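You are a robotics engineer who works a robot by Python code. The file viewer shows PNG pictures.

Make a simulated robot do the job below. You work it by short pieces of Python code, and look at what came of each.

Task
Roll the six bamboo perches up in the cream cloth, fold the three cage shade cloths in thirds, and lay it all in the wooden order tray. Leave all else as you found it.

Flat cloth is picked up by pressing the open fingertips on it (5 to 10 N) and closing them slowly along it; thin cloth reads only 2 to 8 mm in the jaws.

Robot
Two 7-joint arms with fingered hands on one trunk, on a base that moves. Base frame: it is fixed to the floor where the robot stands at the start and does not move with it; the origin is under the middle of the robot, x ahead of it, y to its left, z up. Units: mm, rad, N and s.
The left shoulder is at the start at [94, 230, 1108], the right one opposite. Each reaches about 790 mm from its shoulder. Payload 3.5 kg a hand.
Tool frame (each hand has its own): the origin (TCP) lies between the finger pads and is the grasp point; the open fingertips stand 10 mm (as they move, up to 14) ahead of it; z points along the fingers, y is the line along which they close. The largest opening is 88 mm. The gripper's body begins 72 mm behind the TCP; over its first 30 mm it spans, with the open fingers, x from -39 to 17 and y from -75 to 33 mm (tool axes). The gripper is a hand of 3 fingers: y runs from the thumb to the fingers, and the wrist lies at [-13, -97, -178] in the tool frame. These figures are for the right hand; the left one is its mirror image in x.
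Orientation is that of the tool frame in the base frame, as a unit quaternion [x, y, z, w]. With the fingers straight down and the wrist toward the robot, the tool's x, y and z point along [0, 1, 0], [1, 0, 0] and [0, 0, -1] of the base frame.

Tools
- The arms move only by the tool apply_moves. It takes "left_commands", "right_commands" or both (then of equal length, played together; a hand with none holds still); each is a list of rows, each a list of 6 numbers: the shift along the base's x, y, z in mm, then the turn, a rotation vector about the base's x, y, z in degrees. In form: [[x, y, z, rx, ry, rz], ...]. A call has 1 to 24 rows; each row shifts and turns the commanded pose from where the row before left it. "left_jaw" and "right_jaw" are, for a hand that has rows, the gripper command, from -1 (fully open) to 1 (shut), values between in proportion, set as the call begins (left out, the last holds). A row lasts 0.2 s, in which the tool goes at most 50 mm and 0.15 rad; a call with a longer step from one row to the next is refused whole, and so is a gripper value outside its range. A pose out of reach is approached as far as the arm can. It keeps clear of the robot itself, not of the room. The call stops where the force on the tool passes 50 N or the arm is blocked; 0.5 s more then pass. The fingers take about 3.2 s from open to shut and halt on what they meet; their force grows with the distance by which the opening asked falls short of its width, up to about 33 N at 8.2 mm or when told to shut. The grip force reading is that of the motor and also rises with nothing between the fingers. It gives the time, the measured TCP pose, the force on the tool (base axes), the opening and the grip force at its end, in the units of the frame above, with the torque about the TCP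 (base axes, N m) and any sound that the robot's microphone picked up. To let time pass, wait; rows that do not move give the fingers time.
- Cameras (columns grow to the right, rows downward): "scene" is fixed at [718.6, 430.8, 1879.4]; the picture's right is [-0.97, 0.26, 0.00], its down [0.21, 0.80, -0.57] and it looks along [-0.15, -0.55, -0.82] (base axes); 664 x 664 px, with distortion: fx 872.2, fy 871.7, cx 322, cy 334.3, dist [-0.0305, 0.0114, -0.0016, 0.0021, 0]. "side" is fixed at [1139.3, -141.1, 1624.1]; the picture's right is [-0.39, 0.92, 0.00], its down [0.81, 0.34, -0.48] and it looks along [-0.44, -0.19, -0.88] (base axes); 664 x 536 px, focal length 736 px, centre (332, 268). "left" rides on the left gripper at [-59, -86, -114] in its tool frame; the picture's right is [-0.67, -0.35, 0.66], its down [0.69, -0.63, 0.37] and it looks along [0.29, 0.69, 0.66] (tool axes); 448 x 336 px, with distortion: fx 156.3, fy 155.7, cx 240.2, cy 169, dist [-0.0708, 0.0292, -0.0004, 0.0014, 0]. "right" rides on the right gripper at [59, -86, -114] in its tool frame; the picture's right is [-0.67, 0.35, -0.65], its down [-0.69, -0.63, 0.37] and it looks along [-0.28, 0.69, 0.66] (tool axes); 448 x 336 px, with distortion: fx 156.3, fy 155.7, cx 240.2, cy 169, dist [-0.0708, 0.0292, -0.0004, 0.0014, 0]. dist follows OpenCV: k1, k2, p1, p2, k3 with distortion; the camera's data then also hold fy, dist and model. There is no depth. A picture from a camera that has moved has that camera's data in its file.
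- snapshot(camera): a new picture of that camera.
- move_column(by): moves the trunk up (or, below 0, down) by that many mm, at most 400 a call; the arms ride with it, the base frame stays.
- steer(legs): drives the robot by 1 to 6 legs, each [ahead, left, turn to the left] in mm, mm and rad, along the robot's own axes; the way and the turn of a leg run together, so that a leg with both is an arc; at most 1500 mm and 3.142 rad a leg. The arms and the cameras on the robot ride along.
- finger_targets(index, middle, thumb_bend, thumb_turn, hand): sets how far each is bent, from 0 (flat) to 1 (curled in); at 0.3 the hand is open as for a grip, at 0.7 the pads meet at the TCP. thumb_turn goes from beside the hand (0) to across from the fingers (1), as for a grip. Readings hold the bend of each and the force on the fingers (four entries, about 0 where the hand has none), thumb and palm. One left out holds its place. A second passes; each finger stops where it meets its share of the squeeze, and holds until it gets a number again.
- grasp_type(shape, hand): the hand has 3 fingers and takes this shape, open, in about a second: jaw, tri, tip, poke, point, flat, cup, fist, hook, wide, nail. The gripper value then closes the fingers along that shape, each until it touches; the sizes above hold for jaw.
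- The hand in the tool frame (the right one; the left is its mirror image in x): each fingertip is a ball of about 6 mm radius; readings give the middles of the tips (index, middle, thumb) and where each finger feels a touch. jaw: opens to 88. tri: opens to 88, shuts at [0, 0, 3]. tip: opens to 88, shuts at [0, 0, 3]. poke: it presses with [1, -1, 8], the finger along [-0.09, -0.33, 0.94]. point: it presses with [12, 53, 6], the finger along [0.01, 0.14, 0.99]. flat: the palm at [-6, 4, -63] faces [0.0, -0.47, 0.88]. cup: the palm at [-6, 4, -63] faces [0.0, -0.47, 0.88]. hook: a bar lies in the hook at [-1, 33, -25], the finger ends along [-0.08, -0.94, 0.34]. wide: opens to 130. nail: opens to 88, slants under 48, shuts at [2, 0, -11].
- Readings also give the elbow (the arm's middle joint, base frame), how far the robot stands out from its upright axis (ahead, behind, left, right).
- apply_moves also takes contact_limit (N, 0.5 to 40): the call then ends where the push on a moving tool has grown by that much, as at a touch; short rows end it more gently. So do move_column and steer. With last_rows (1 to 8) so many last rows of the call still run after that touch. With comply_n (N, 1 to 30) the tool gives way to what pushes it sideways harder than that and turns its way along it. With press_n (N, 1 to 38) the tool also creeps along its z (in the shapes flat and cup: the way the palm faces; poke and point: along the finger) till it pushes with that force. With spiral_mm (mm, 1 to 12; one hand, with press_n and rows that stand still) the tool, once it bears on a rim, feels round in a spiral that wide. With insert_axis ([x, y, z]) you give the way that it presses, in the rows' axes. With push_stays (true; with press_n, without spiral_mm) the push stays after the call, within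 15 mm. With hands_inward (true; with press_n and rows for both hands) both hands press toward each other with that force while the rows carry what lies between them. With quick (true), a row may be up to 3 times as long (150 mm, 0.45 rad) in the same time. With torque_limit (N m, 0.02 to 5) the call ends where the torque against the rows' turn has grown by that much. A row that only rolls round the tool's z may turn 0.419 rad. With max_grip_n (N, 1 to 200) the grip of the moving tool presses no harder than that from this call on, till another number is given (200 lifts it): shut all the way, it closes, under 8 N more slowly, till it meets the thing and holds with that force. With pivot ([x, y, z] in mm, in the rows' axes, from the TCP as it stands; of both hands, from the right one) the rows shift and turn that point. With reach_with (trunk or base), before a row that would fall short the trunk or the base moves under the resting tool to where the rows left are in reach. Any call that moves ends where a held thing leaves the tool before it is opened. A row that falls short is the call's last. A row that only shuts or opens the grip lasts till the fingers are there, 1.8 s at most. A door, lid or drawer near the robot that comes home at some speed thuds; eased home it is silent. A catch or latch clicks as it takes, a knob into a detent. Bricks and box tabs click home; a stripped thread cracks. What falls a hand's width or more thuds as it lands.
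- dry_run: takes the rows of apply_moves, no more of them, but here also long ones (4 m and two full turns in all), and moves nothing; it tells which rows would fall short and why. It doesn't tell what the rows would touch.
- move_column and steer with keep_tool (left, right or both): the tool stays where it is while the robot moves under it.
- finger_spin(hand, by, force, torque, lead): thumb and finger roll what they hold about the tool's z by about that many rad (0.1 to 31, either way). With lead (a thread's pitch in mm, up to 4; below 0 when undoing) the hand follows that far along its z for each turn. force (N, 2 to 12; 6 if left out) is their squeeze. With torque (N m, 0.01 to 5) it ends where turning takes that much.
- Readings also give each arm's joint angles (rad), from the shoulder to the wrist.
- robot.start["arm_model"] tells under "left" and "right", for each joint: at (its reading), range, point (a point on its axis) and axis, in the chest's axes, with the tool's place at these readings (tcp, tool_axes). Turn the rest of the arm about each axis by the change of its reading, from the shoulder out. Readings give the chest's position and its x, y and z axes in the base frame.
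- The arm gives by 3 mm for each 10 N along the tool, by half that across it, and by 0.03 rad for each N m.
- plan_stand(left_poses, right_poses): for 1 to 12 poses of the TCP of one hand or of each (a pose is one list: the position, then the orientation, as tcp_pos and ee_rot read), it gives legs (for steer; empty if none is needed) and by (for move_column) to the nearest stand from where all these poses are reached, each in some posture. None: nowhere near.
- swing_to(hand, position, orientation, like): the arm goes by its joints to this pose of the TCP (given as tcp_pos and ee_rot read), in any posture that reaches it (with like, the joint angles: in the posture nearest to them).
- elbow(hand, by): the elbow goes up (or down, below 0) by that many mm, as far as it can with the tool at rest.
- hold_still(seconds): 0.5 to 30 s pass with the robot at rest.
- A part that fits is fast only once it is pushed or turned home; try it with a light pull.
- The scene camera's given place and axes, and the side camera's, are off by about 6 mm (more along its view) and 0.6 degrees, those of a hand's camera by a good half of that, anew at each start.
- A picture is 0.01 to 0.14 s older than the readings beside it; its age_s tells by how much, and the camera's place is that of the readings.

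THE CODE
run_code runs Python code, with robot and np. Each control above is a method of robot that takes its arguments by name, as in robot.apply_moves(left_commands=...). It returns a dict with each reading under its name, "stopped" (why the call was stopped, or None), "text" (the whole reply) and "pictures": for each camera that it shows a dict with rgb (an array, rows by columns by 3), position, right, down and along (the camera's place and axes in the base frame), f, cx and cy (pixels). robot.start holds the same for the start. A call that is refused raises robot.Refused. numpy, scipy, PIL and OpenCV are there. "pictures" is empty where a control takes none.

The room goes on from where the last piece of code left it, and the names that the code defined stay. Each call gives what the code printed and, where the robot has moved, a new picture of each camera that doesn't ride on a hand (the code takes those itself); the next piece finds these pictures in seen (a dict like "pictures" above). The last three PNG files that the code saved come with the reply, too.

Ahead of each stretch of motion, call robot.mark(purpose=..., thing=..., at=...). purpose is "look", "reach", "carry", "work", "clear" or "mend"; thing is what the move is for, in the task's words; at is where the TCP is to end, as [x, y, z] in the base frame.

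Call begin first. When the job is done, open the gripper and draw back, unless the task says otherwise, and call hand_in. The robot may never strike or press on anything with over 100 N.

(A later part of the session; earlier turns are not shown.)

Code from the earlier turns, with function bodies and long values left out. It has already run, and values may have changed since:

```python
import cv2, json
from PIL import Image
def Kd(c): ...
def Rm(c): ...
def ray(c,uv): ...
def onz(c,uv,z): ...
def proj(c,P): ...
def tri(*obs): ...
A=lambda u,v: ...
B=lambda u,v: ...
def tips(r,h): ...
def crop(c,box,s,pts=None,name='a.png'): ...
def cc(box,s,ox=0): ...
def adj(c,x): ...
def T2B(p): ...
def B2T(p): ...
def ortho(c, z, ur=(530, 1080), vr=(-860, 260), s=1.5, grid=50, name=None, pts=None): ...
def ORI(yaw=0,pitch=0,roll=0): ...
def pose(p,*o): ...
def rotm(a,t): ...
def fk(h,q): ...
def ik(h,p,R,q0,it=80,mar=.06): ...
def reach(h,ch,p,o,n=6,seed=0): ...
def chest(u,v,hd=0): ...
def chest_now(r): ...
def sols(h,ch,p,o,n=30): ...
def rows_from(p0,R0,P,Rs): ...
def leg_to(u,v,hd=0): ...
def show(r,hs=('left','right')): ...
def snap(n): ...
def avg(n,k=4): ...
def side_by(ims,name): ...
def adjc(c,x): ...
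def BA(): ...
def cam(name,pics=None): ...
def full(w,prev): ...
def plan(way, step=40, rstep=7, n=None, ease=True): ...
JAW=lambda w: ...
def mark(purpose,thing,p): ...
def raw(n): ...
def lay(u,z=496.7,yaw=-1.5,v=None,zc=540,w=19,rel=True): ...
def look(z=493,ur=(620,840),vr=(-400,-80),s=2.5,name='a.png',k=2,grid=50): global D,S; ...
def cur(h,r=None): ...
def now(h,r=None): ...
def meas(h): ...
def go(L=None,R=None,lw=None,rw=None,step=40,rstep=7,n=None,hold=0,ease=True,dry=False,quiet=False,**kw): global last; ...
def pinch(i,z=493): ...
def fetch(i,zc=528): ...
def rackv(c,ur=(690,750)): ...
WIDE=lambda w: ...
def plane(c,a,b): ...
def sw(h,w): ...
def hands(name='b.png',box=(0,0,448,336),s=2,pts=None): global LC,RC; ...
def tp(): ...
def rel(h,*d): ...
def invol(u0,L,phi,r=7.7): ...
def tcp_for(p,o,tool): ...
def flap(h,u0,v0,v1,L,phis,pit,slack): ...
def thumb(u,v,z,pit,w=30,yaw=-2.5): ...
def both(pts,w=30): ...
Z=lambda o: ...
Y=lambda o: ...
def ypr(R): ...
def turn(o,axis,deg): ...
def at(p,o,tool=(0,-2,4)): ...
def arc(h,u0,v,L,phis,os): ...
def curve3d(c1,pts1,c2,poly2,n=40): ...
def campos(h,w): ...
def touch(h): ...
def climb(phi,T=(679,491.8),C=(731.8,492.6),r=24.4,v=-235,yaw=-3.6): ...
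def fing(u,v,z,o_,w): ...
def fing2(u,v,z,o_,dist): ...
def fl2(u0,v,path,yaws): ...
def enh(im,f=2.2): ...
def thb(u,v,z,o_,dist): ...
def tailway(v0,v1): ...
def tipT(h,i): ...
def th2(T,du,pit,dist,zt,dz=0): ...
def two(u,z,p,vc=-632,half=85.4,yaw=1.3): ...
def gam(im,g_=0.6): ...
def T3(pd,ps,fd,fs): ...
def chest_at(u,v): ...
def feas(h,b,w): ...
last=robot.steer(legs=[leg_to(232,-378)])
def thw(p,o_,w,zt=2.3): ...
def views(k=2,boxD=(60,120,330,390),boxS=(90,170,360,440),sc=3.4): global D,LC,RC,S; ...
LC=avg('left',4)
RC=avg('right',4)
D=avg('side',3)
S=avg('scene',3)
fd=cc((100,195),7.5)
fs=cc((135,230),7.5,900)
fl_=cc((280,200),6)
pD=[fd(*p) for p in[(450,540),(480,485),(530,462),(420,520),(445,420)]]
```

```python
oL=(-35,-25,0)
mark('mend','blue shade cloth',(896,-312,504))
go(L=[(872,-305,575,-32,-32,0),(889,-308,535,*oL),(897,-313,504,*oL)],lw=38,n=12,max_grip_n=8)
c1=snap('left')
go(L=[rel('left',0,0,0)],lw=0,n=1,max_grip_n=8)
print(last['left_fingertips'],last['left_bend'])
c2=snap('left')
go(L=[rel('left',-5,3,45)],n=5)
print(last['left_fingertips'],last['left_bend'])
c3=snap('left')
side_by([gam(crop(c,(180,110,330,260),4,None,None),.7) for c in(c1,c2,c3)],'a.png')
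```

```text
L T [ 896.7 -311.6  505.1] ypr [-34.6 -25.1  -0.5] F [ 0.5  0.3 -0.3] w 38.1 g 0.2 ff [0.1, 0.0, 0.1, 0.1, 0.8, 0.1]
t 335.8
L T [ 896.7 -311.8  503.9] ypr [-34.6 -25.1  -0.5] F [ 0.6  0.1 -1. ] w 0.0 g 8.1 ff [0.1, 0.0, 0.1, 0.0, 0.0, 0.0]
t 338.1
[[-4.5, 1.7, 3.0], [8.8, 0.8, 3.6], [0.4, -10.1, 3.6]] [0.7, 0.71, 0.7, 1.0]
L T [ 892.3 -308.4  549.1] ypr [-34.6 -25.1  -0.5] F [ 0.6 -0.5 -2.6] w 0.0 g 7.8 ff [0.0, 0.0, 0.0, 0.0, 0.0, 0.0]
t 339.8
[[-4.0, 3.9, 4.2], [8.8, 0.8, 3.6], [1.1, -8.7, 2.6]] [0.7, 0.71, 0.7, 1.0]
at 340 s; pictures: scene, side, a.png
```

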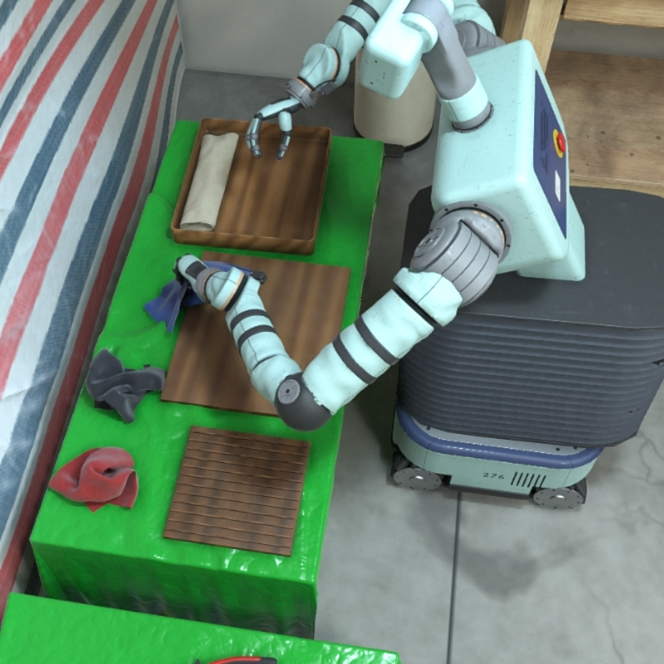

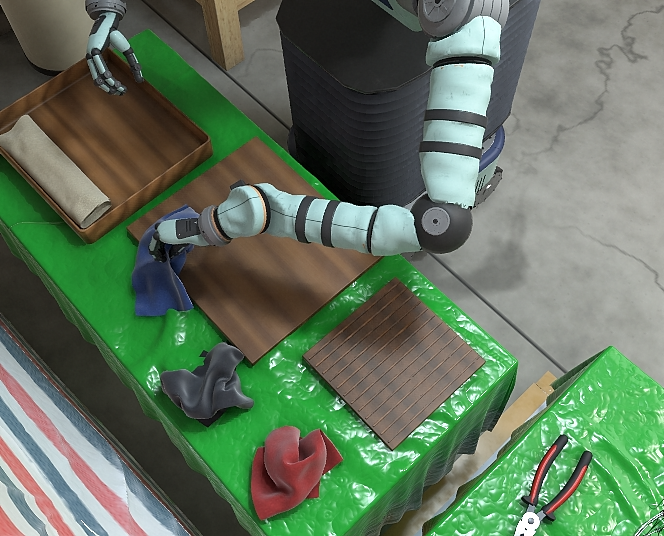

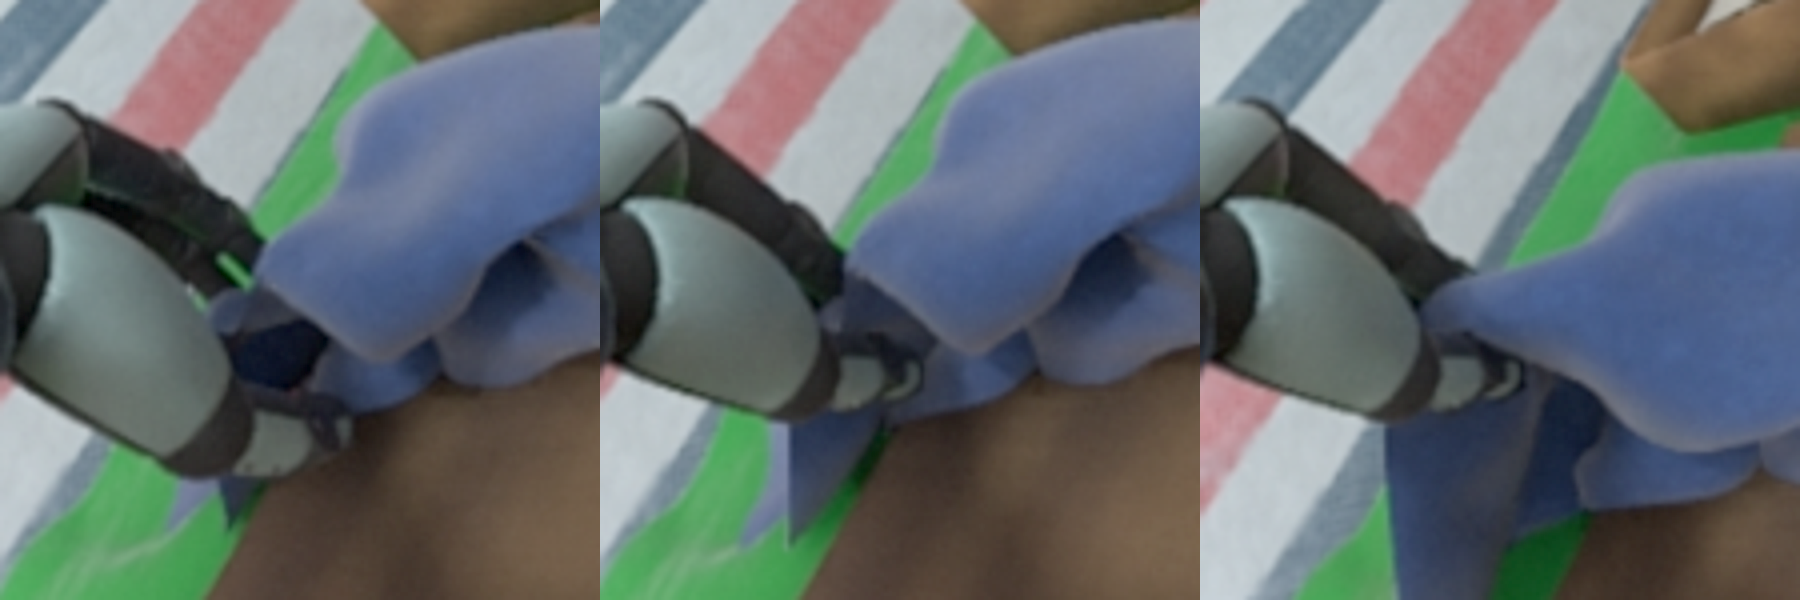

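```python
mark('work','blue shade cloth',(810,-295,770))
go(L=[(862,-302,655,-30,-32,0)],n=8)
print(last['left_fingertips']);c1=snap('left')
if last['left_grip_force']>5:
    go(L=[(820,-295,770,-25,-42,0)],n=9,hold=1)
    print(last['left_fingertips'])
views(1)
side_by([gam(crop(c,(180,110,330,260),4,None,None),.7) for c in(c1,LC)],'c.png')
```

```text
L T [ 861.7 -300.6  654.5] ypr [-30.  -31.8  -0.2] F [ 1.  -0.1 -2.4] w 0.0 g 8.3 ff [0.0, 0.0, 0.0, 0.0, 0.0, 0.1]
t 342.0
[[-4.3, 1.4, 2.8], [9.1, 0.4, 3.6], [1.1, -8.7, 2.6]]
L T [ 819.7 -294.   770.1] ypr [-25.2 -41.9  -0.2] F [ 1.4  0.2 -2.2] w 0.0 g 8.0 ff [0.1, 0.1, 0.0, 0.1, 0.0, 0.0]
t 345.2
[[-4.3, 1.4, 2.8], [9.1, 0.4, 3.6], [0.3, -9.0, 3.1]]
at 346 s; pictures: scene, side, a.png, b.png, c.png
```

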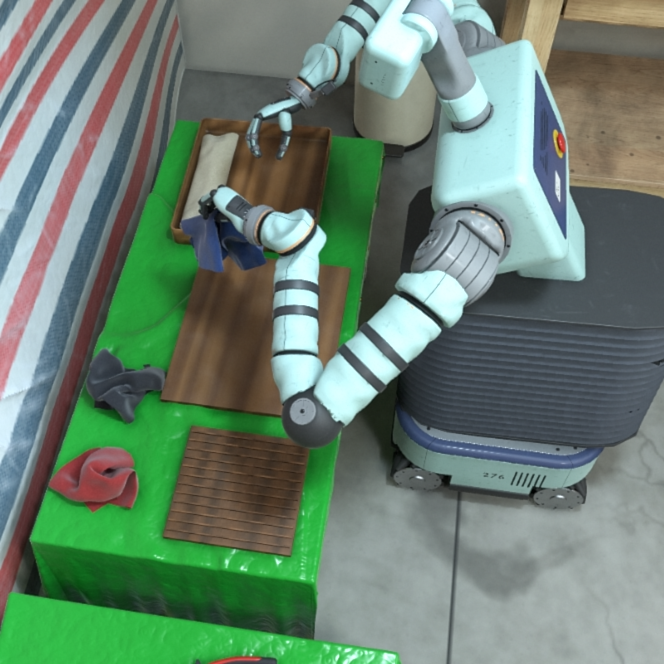

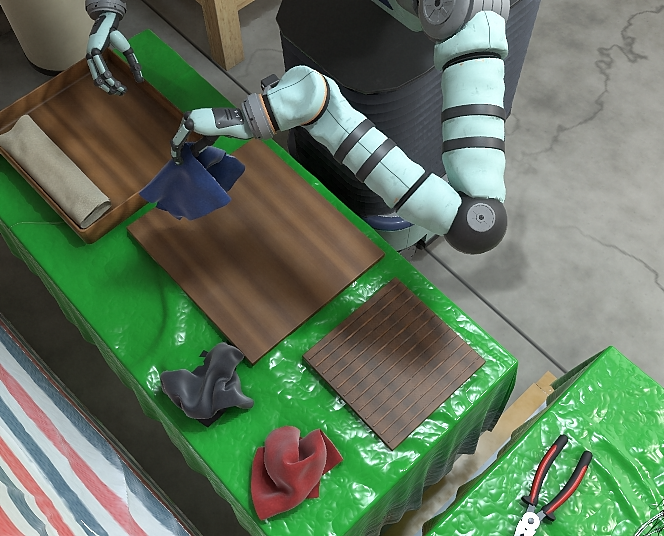

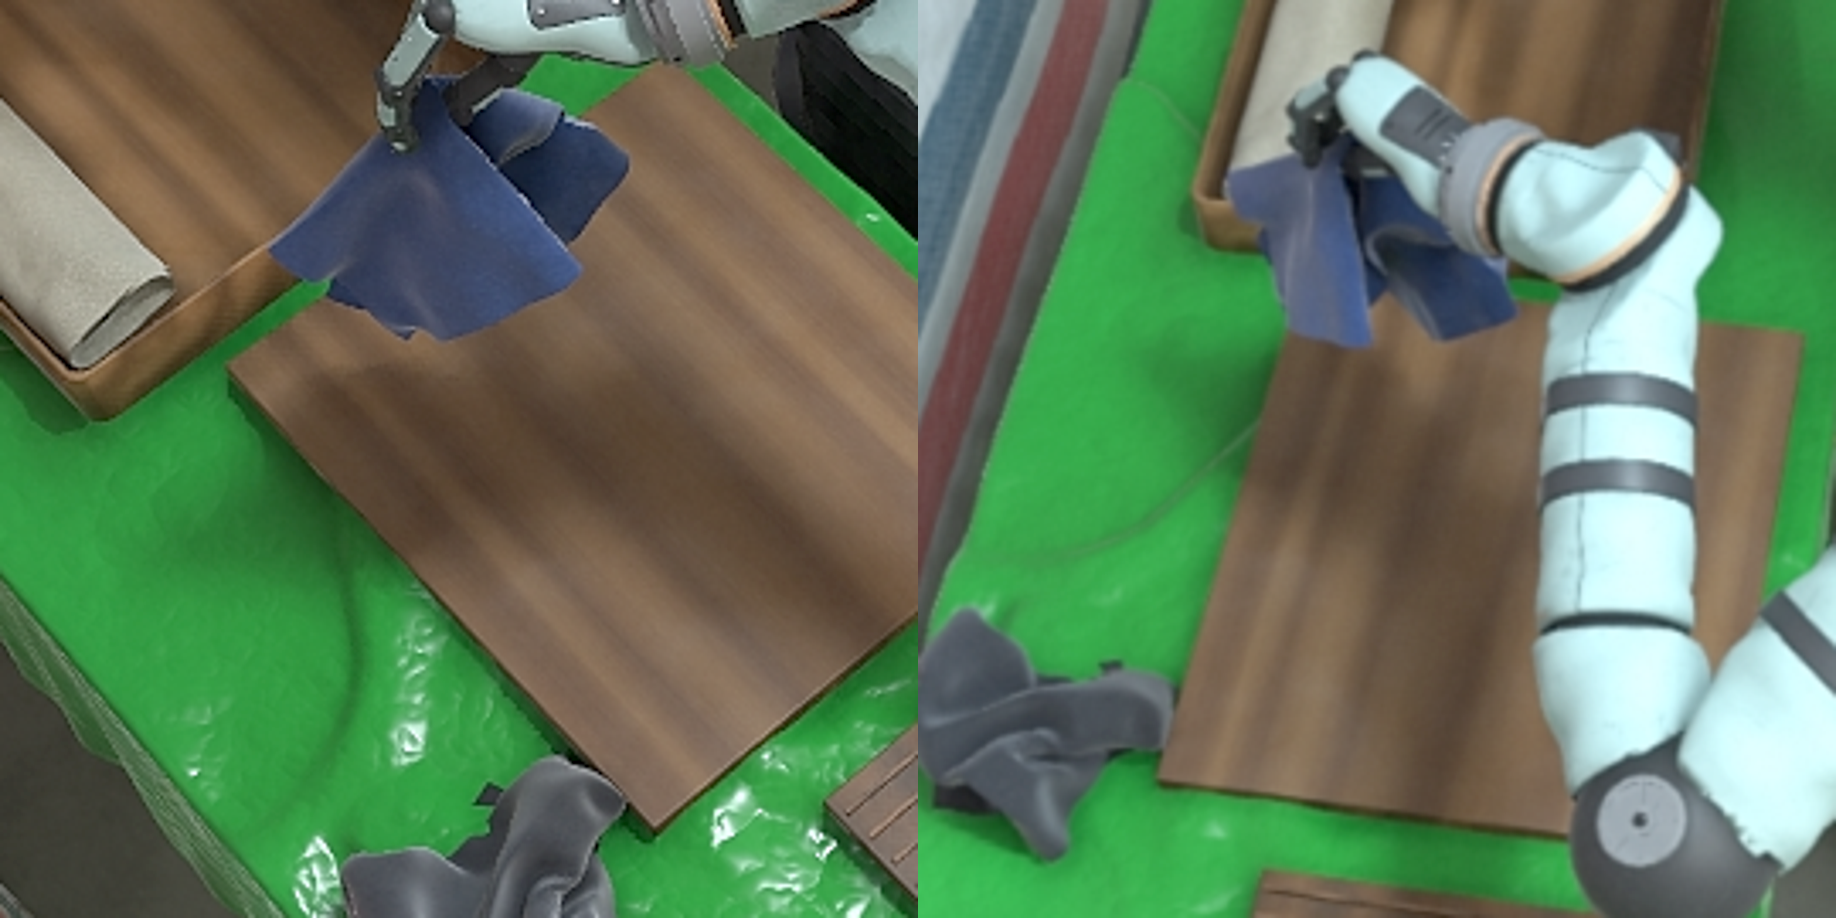

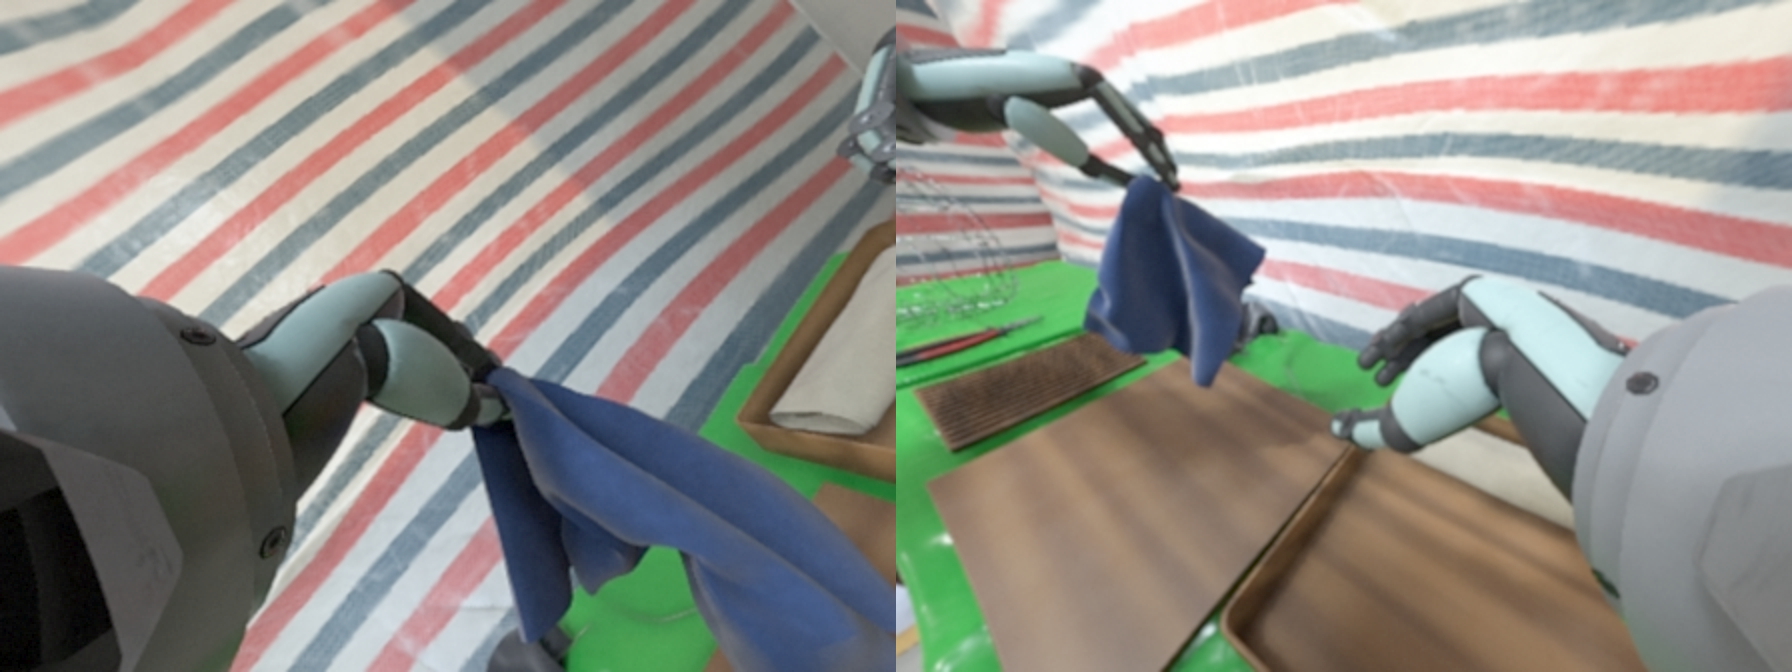

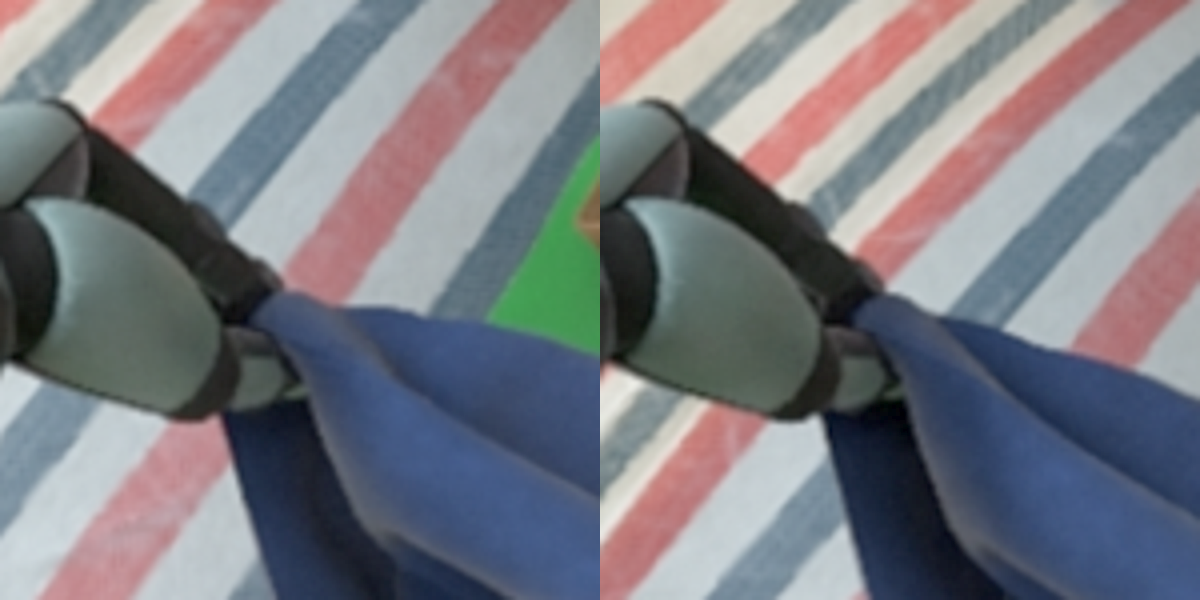

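```python
D=avg('side',4);S=avg('scene',4);RC=avg('right',3);LC=avg('left',3)
side_by([gam(crop(D,(130,130,255,235),8,None,None),.6),gam(crop(S,(170,190,280,285),8,None,None),.65)],'a.png')
side_by([gam(crop(RC,(80,75,200,205),7,None,None),.65),gam(crop(LC,(220,170,448,336),4.5,None,None),.65)],'b.png')
```

```text
at 346 s; pictures: a.png, b.png
```

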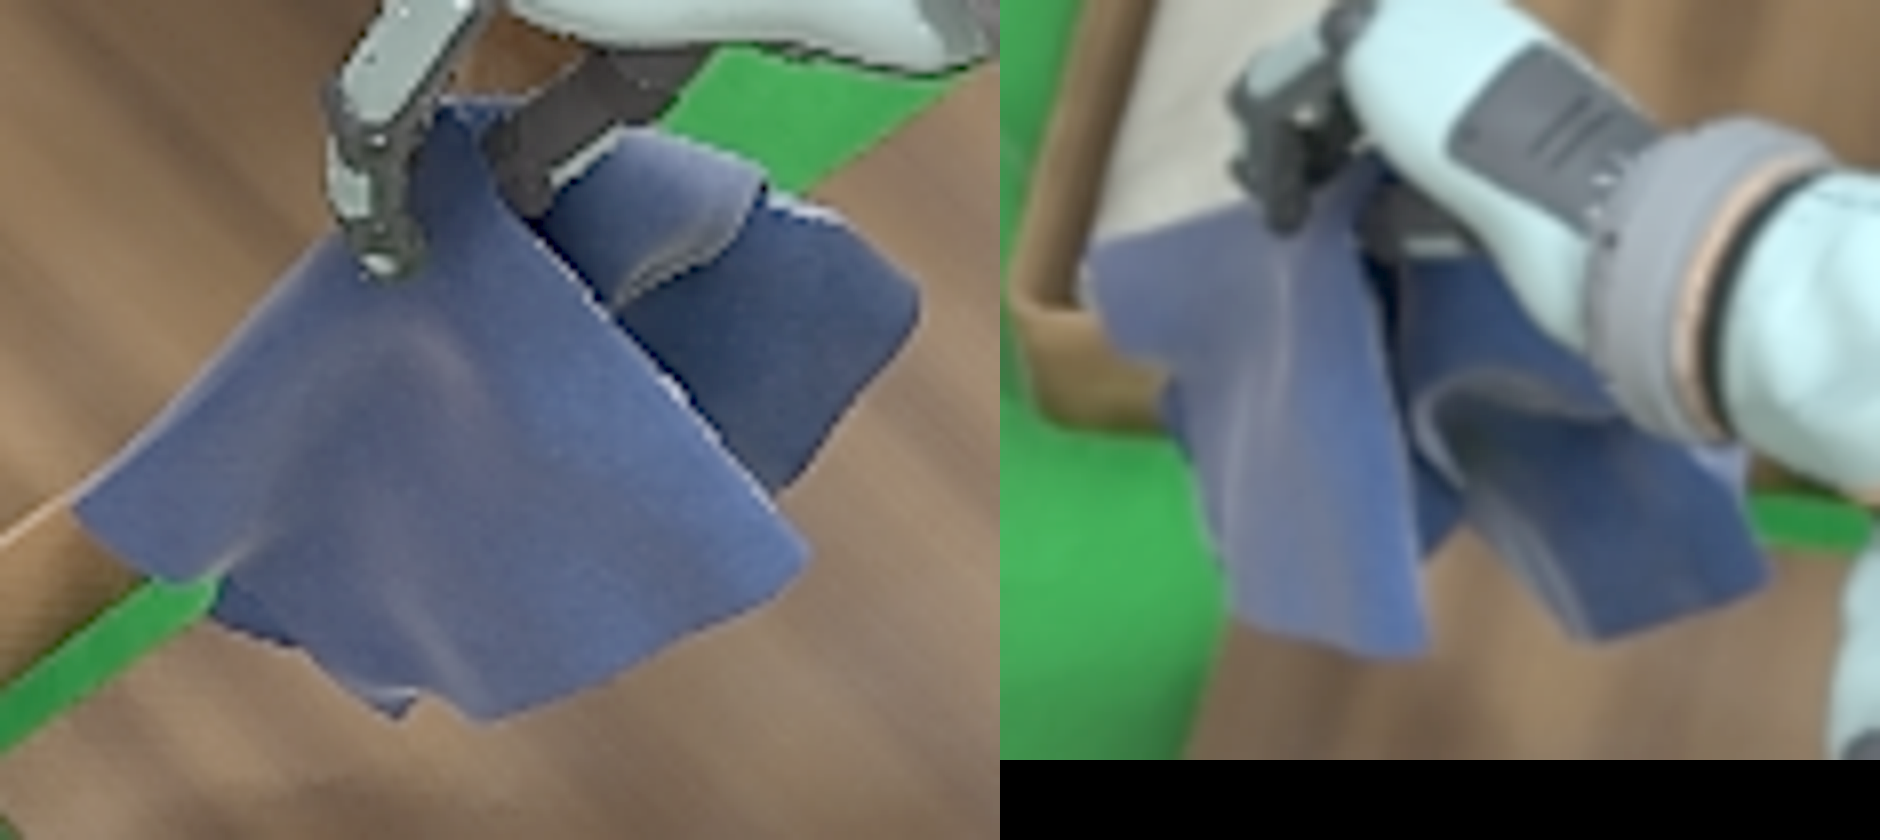

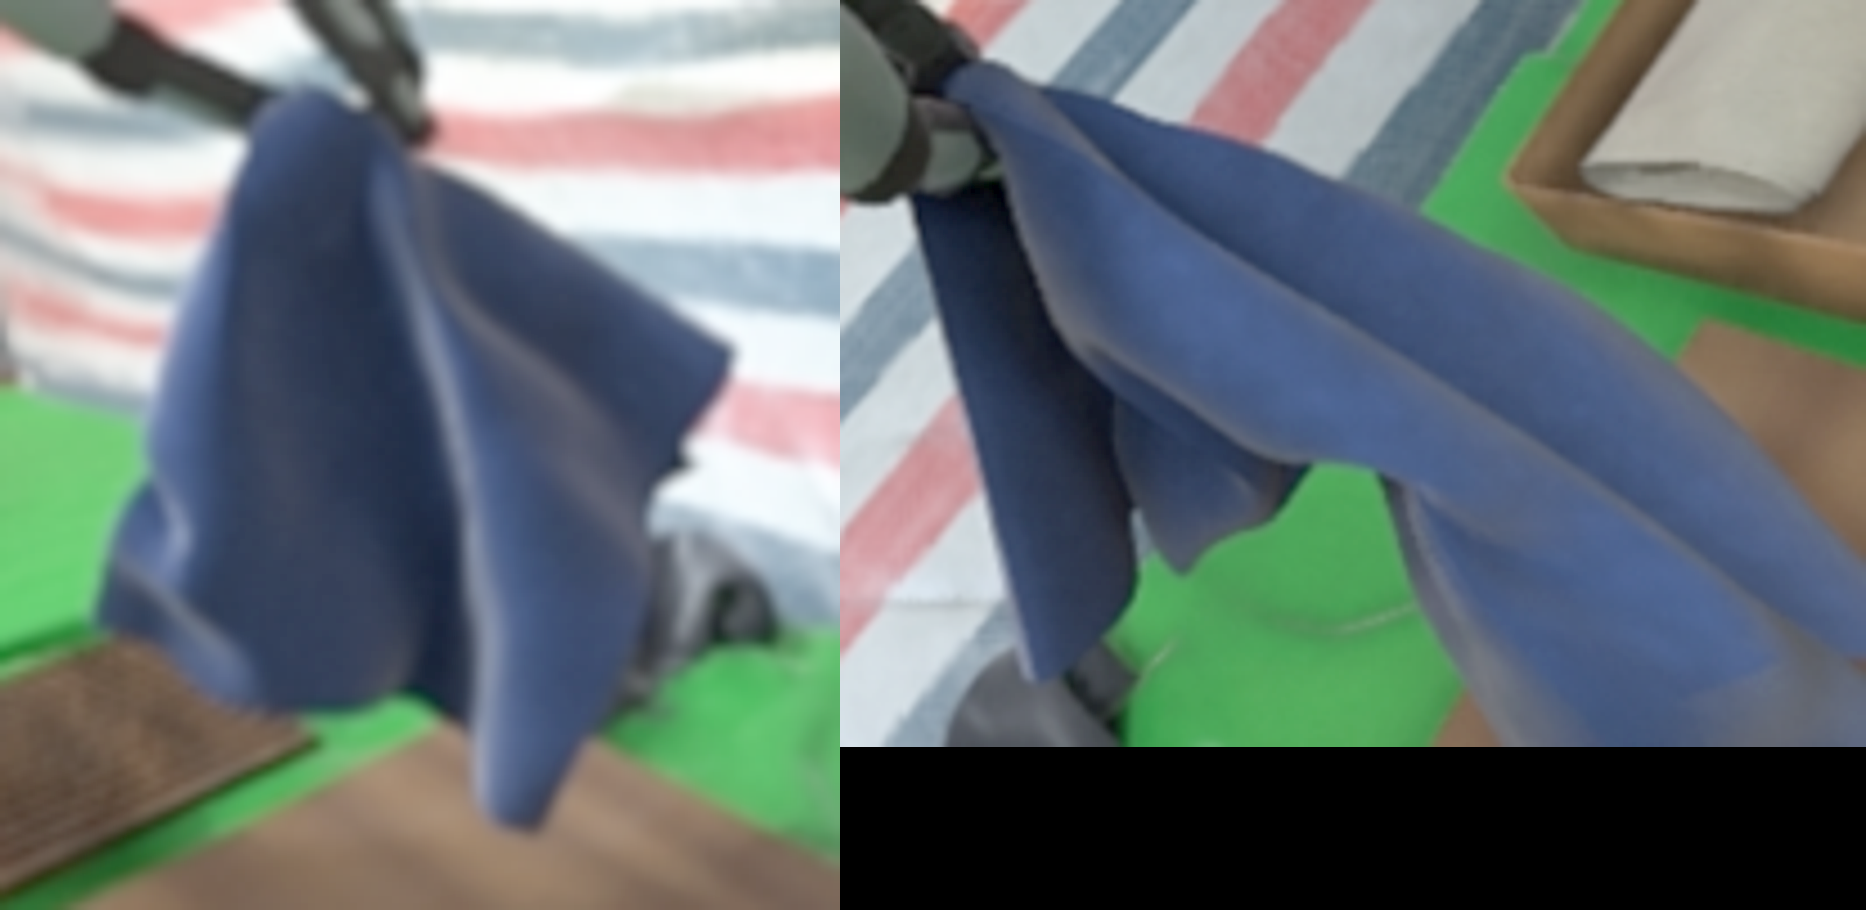

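```python
fd=cc((130,130),8);fs=cc((170,190),8,1000);fr=cc((80,75),7);fl_=cc((220,170),4.5,840)
P0=meas('left')[:3]
def TT(n_,*obs):
    p,e=tri(*obs);q=B2T(p);print(n_,q.round(1),np.round(e,1),'dist',round(np.linalg.norm(q-P0)));return q
TT('P1',(D,fd(75,512)),(S,fs(1085,255)),(RC,fr(735,350)))
TT('P2',(D,fd(810,555)),(S,fs(1428,650)),(LC,fl_(1038,683)))
TT('P3',(D,fd(490,725)),(S,fs(1230,615)),(LC,fl_(1135,595)))
TT('P4',(D,fd(400,718)),(LC,fl_(1185,575)))
TT('P4b',(D,fd(400,718)),(RC,fr(695,462)))
TT('P5',(D,fd(215,622)),(S,fs(1160,405)))
TT('P5b',(D,fd(215,622)),(RC,fr(520,828)))
TT('P6',(D,fd(920,300)),(S,fs(1772,578)),(RC,fr(100,620)))
TT('P8',(D,fd(780,495)),(S,fs(1595,643)))
TT('P7',(D,fd(765,185)),(RC,fr(235,700)))
for z in(600,):
    o1,v1=ray(RC,fr(520,828));Q=o1+np.outer(np.arange(150,400,25),v1)
    print(B2T(Q).round(),((proj(D,Q)-[130,130])*8).round(),((proj(S,Q)-[170,190])*8+[1000,0]).round())
```

```text
P1 [ 888.3 -323.9  703.5] [1.1 1.  0.1] dist 100
P2 [ 790.  -227.5  697.1] [0.1 0.2 0.2] dist 103
P3 [ 842.1 -249.7  663. ] [11.3  6.2 16.9] dist 118
P4 [ 849.7 -261.8  649.2] [18.7 18.7] dist 129
P4b [ 873.4 -285.6  659.2] [17.2 17.2] dist 124
P5 [ 874.1 -313.8  664.2] [0.2 0.2] dist 121
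P5b [ 819.  -343.1  594.9] [42.1 42.1] dist 182
P6 [ 726.3 -276.7  671.7] [1.5 1.9 1.1] dist 137
P8 [ 767.1 -275.9  642.7] [0.6 0.6] dist 139
P7 [ 730.7 -324.   663.7] [1.9 1.9] dist 142
[[ 714. -480.  710.]
 [ 722. -462.  696.]
 [ 730. -443.  682.]
 [ 739. -424.  667.]
 [ 747. -405.  653.]
 [ 755. -386.  639.]
 [ 763. -368.  624.]
 [ 771. -349.  610.]
 [ 779. -330.  596.]
 [ 787. -311.  581.]] [[ 309. -446.]
 [ 346. -327.]
 [ 382. -208.]
 [ 419.  -90.]
 [ 455.   27.]
 [ 491.  144.]
 [ 527.  260.]
 [ 562.  375.]
 [ 598.  490.]
 [ 633.  604.]] [[1959. -192.]
 [1914.  -94.]
 [1869.    3.]
 [1824.  100.]
 [1779.  197.]
 [1734.  294.]
 [1689.  390.]
 [1645.  487.]
 [1600.  583.]
 [1556.  678.]]
at 346 s; pictures: none, as the robot has not moved
```

```python
def where(q):
    p=T2B(q)
    return dict(D=((proj(D,p)[0]+.5-[130,130])*8).round(),S=((proj(S,p)[0]+.5-[170,190])*8+[1000,0]).round(),R=((proj(RC,p)[0]+.5-[80,75])*7).round(),L=((proj(LC,p)[0]+.5-[220,170])*4.5+[840,0]).round())
print('P5',where((874.1,-313.8,664.2)))
print('P1',where((888.3,-323.9,703.5)))
for nm,px in[('P4',(400,718)),('P3',(490,725)),('mid',(300,648)),('P1b',(190,585))]:
    o1,v1=ray(D,fd(*px))
    for z in(620,640,660,680,700):
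        q=B2T(o1+v1*(z-o1[2])/v1[2]);print(nm,q.round(),{k:v.tolist() for k,v in where(q).items() if k!='D'})
```

```text
P5 {'D': array([214., 621.]), 'S': array([1160.,  405.]), 'R': array([699., 479.]), 'L': array([1220.,  280.])}
P1 {'D': array([ 78., 517.]), 'S': array([1086.,  251.]), 'R': array([735., 350.]), 'L': array([1135.,  165.])}
P4 [ 850. -299.  620.] {'S': [1270.0, 589.0], 'R': [637.0, 619.0], 'L': [1339.0, 448.0]}
P4 [ 855. -287.  640.] {'S': [1227.0, 574.0], 'R': [612.0, 550.0], 'L': [1254.0, 429.0]}
P4 [ 860. -274.  660.] {'S': [1183.0, 558.0], 'R': [587.0, 481.0], 'L': [1169.0, 411.0]}
P4 [ 865. -262.  680.] {'S': [1137.0, 541.0], 'R': [562.0, 411.0], 'L': [1086.0, 392.0]}
P4 [ 870. -249.  700.] {'S': [1090.0, 525.0], 'R': [537.0, 342.0], 'L': [1004.0, 374.0]}
P3 [ 838. -285.  620.] {'S': [1309.0, 641.0], 'R': [579.0, 624.0], 'L': [1341.0, 515.0]}
P3 [ 843. -273.  640.] {'S': [1266.0, 625.0], 'R': [555.0, 555.0], 'L': [1249.0, 493.0]}
P3 [ 848. -261.  660.] {'S': [1221.0, 609.0], 'R': [531.0, 485.0], 'L': [1158.0, 471.0]}
P3 [ 853. -249.  680.] {'S': [1175.0, 592.0], 'R': [507.0, 415.0], 'L': [1070.0, 449.0]}
P3 [ 859. -237.  700.] {'S': [1127.0, 575.0], 'R': [483.0, 345.0], 'L': [983.0, 427.0]}
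mid [ 855. -326.  620.] {'S': [1276.0, 497.0], 'R': [704.0, 635.0], 'L': [1383.0, 365.0]}
mid [ 860. -313.  640.] {'S': [1233.0, 482.0], 'R': [677.0, 564.0], 'L': [1300.0, 349.0]}
mid [ 865. -300.  660.] {'S': [1189.0, 467.0], 'R': [650.0, 492.0], 'L': [1218.0, 334.0]}
mid [ 869. -287.  680.] {'S': [1144.0, 452.0], 'R': [623.0, 421.0], 'L': [1137.0, 319.0]}
mid [ 874. -274.  700.] {'S': [1097.0, 436.0], 'R': [596.0, 349.0], 'L': [1056.0, 303.0]}
P1b [ 862. -354.  620.] {'S': [1271.0, 405.0], 'R': [782.0, 649.0], 'L': [1417.0, 284.0]}
P1b [ 867. -340.  640.] {'S': [1229.0, 391.0], 'R': [752.0, 576.0], 'L': [1338.0, 272.0]}
P1b [ 872. -327.  660.] {'S': [1185.0, 376.0], 'R': [723.0, 502.0], 'L': [1259.0, 259.0]}
P1b [ 876. -313.  680.] {'S': [1141.0, 361.0], 'R': [694.0, 429.0], 'L': [1181.0, 247.0]}
P1b [ 881. -300.  700.] {'S': [1094.0, 346.0], 'R': [666.0, 356.0], 'L': [1103.0, 234.0]}
at 346 s; pictures: none, as the robot has not moved
```

```python
LW=[(825,-297,815,-48,-42,0),(830,-300,850,-70,-42,0)];RW=[(810,-470,670,5,-5,78),(858,-405,660,0,0,105)]
print(feas('right',(232,-376),RW[-1]),feas('left',(232,-376),LW[-1]))
go(L=LW,R=RW,n=14,dry=True)
```

```text
(np.float64(0.96), [1.43, 0.91, -1.59, 1.55, -1.44, -0.99, -1.38]) (np.float64(0.53), [1.11, 0.76, -0.04, 1.98, 1.9, -1.25, -0.0])
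14 every row is in reach
left fingertips at the last pose, as now bent (base frame): [[637.0, -610.0, 849.0], [650.0, -610.0, 847.0], [641.0, -602.0, 842.0]]
right fingertips at the last pose, as now bent (base frame): [[642.0, -719.0, 666.0], [644.0, -715.0, 652.0], [607.0, -703.0, 661.0]]
at 346 s; pictures: scene, side
```

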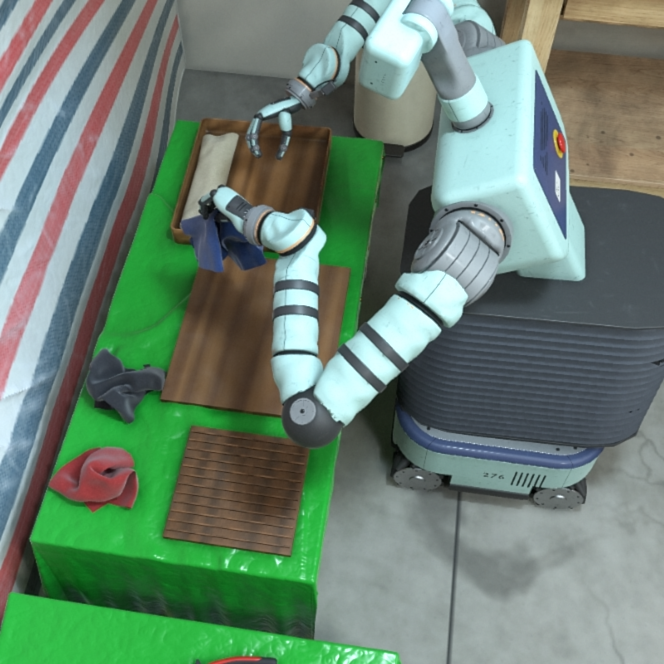

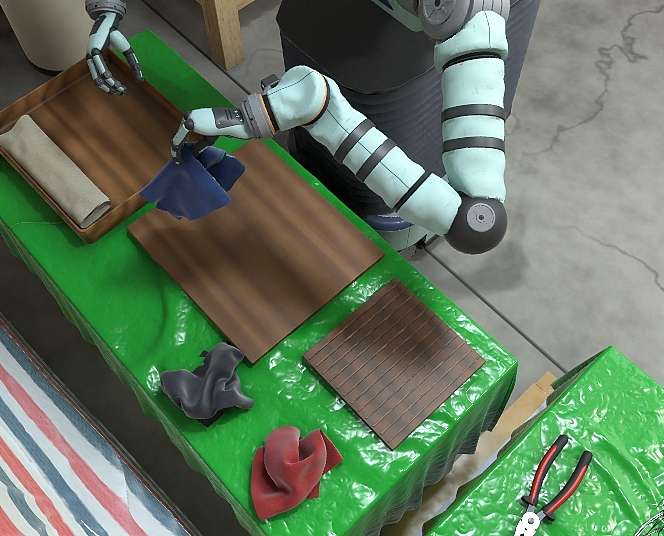

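```python
mark('reach','blue shade cloth',RW[-1])
go(L=LW,R=RW,n=14,hold=1)
print(last['right_joint angles'],B2T(last['right_elbow']))
views(2,(60,70,290,300),(130,130,360,360),4)
```

```text
L T [ 830.5 -299.6  850.9] ypr [-69.9 -42.   -0.3] F [ 2.2 -0.3 -3.8] w 0.0 g 8.0 ff [0.0, 0.0, 0.0, 0.0, 0.0, 0.0]
R T [ 857.6 -404.1  660. ] ypr [  0.   -0.1 104.6] F [-1.  -2.9 -1.7] w 23.8 g 0.0 ff [0.0, 0.1, 0.0, 0.0, 0.0, 0.0]
t 349.6
[0.843, 0.625, -0.618, 1.553, -0.038, 0.394, 2.243] [ 531.5 -744.5  650. ]
at 354 s; pictures: scene, side, a.png, b.png
```

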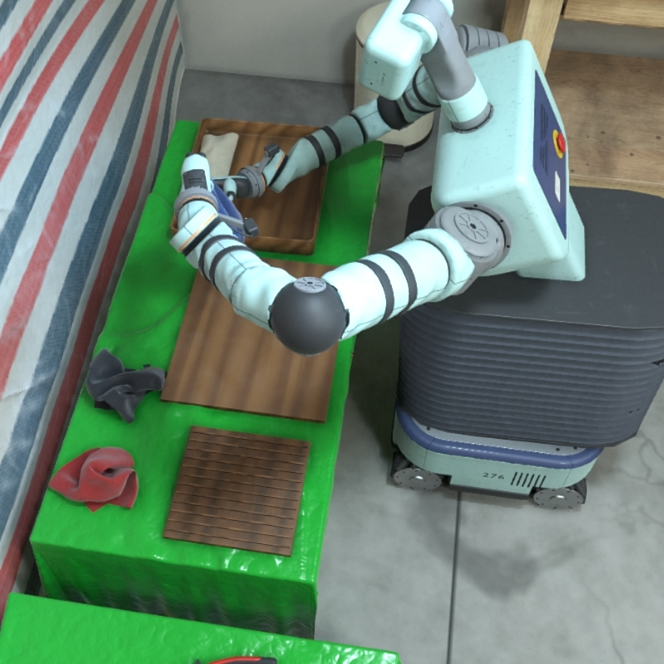

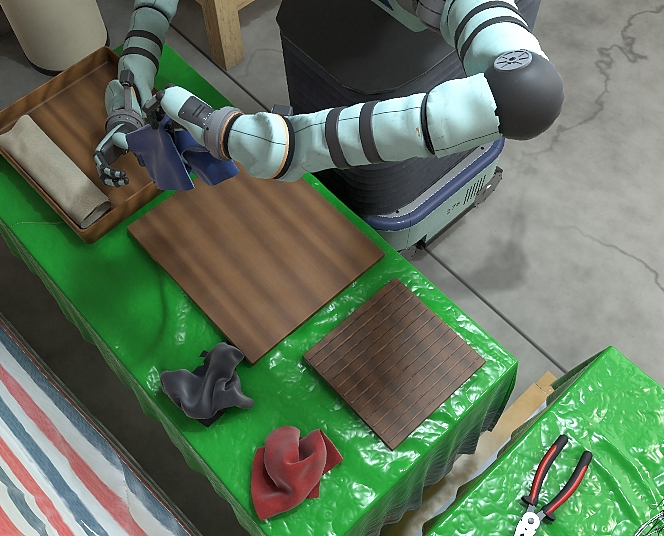

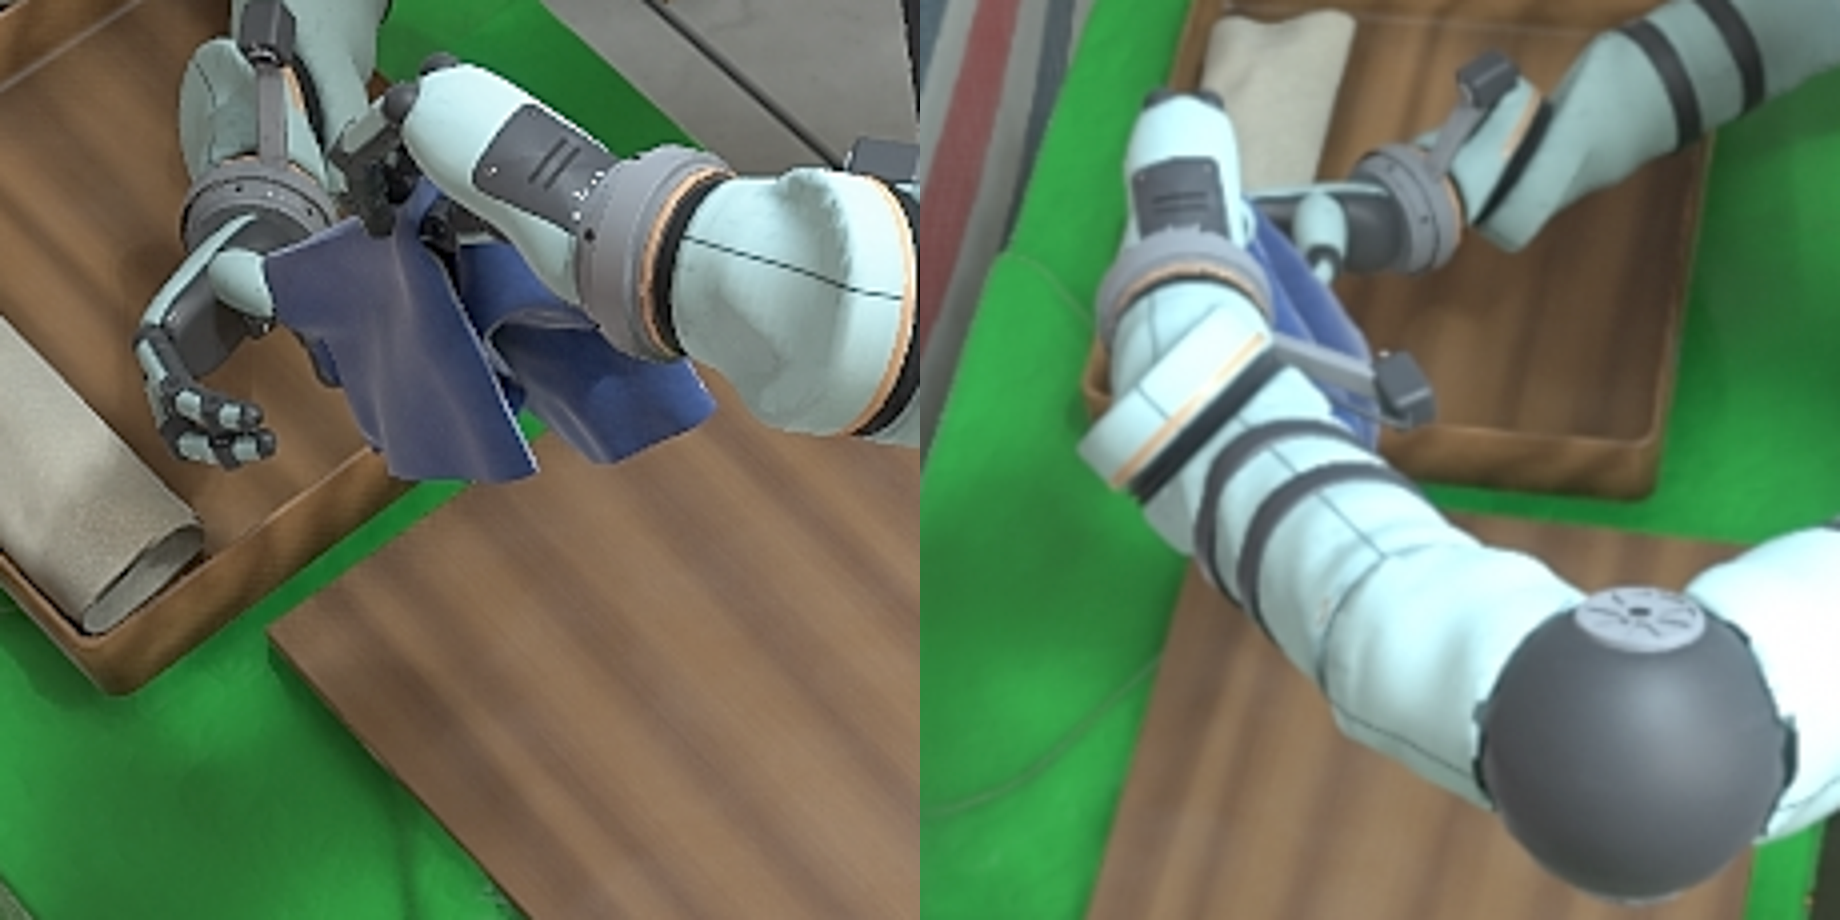

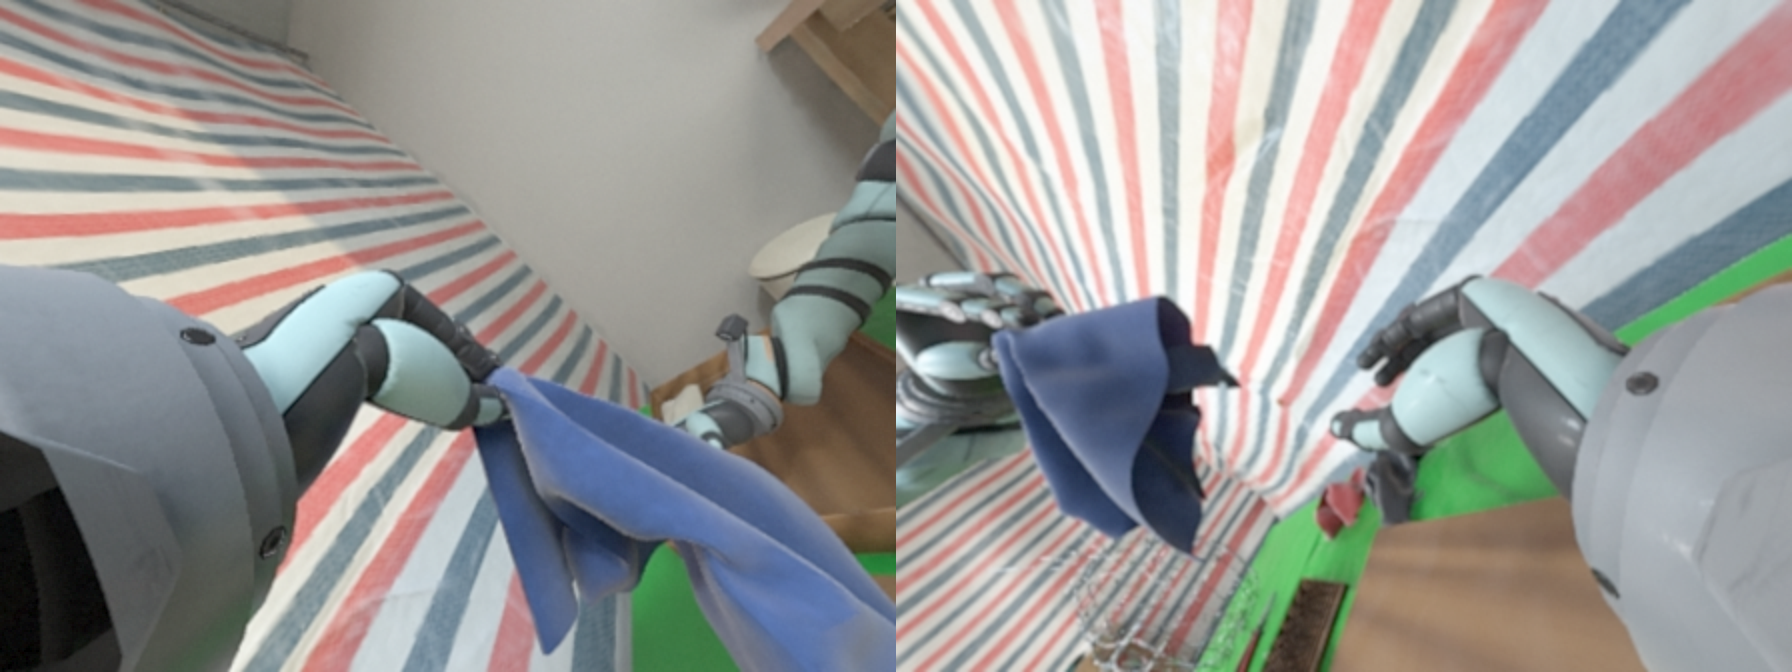

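```python
def virt(c,q,half=130,size=900,g_=.6):
    # upright virtual camera at c's place aimed at table-frame point q; half = mm shown each way at that range
    o0=np.array(c['position'],float);a=T2B(q)-o0;dist=np.linalg.norm(a);a/=dist
    r=np.cross(a,[0,0,1.]);r/=np.linalg.norm(r);dn=np.cross(a,r);f=size/2*dist/half
    xx,yy=np.meshgrid(np.arange(size)-size/2,np.arange(size)-size/2)
    Pw=a+xx[...,None]/f*r+yy[...,None]/f*dn
    Q=Pw.reshape(-1,3)@Rm(c).T;K,dd=Kd(c);x=Q[:,0]/Q[:,2];y=Q[:,1]/Q[:,2];r2=x*x+y*y;k=1+dd[0]*r2+dd[1]*r2**2
    mx=K[0,0]*(x*k+2*dd[2]*x*y+dd[3]*(r2+2*x*x))+K[0,2];my=K[1,1]*(y*k+dd[2]*(r2+2*y*y)+2*dd[3]*x*y)+K[1,2];mx[Q[:,2]<=.05]=-99
    im=cv2.remap(c['rgb'],mx.reshape(size,size).astype('f4'),my.reshape(size,size).astype('f4'),cv2.INTER_CUBIC)
    return dict(o=o0,a=a,r=r,d=dn,f=f,s=size,im=gam(Image.fromarray(im),g_))
def vray(V,p):
    w=V['a']+((p[0]%V['s'])-V['s']/2)/V['f']*V['r']+((p[1]%V['s'])-V['s']/2)/V['f']*V['d'];return V['o'],w/np.linalg.norm(w)
def vtri(*obs):
    A_=np.zeros((3,3));b=np.zeros(3);rs=[]
    for V,p in obs:
        o1,v1=vray(V,p);M=np.eye(3)-np.outer(v1,v1);A_+=M;b+=M@o1;rs.append((o1,M))
    p=np.linalg.solve(A_,b);return B2T(p).round(1),[round(float(np.linalg.norm(M@(p-o1))),1) for o1,M in rs]
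def vproj(V,q):
    w=T2B(q)-V['o'];z=w@V['a'];return np.array([w@V['r'],w@V['d']])/z*V['f']+V['s']/2
def vcurve(V1,pts,V2,poly):
    poly=np.array(poly,float)%V2['s'];t=np.linspace(0,len(poly)-1,40*len(poly));P2=np.c_[np.interp(t,np.arange(len(poly)),poly[:,0]),np.interp(t,np.arange(len(poly)),poly[:,1])]
    out=[]
    for p in pts:
        o1,v1=vray(V1,p);Q=B2T(o1+np.outer(V1['dist']+np.arange(-200,200,.5),v1));pr=np.array([vproj(V2,x) for x in Q])
        dd=np.linalg.norm(pr[:,None]-P2[None],axis=2).min(1);i=dd.argmin();out.append((*Q[i],dd[i]))
    return np.array(out).round(1)
def quad(q,half=130,size=900,k=2,new=True,g_=.6):
    global S,D,LC,RC,VD,VS,VL,VR
    if new: D=avg('side',k);S=avg('scene',k);LC=avg('left',k);RC=avg('right',k)
    Vs=[virt(c,q,half,size,g_) for c in(D,S,LC,RC)]
    for V in Vs:V['dist']=np.linalg.norm(T2B(q)-V['o'])
    VD,VS,VL,VR=Vs
    side_by([VD['im'],VS['im']],'a.png');side_by([VL['im'],VR['im']],'b.png')
quad((810,-300,765),120,k=3)
print(B2T(RC['position']),B2T(LC['position']))
```

```text
[ 769.  -533.1  689.3] [ 727.3 -184.2  879.2]
at 355 s; pictures: a.png, b.png
```

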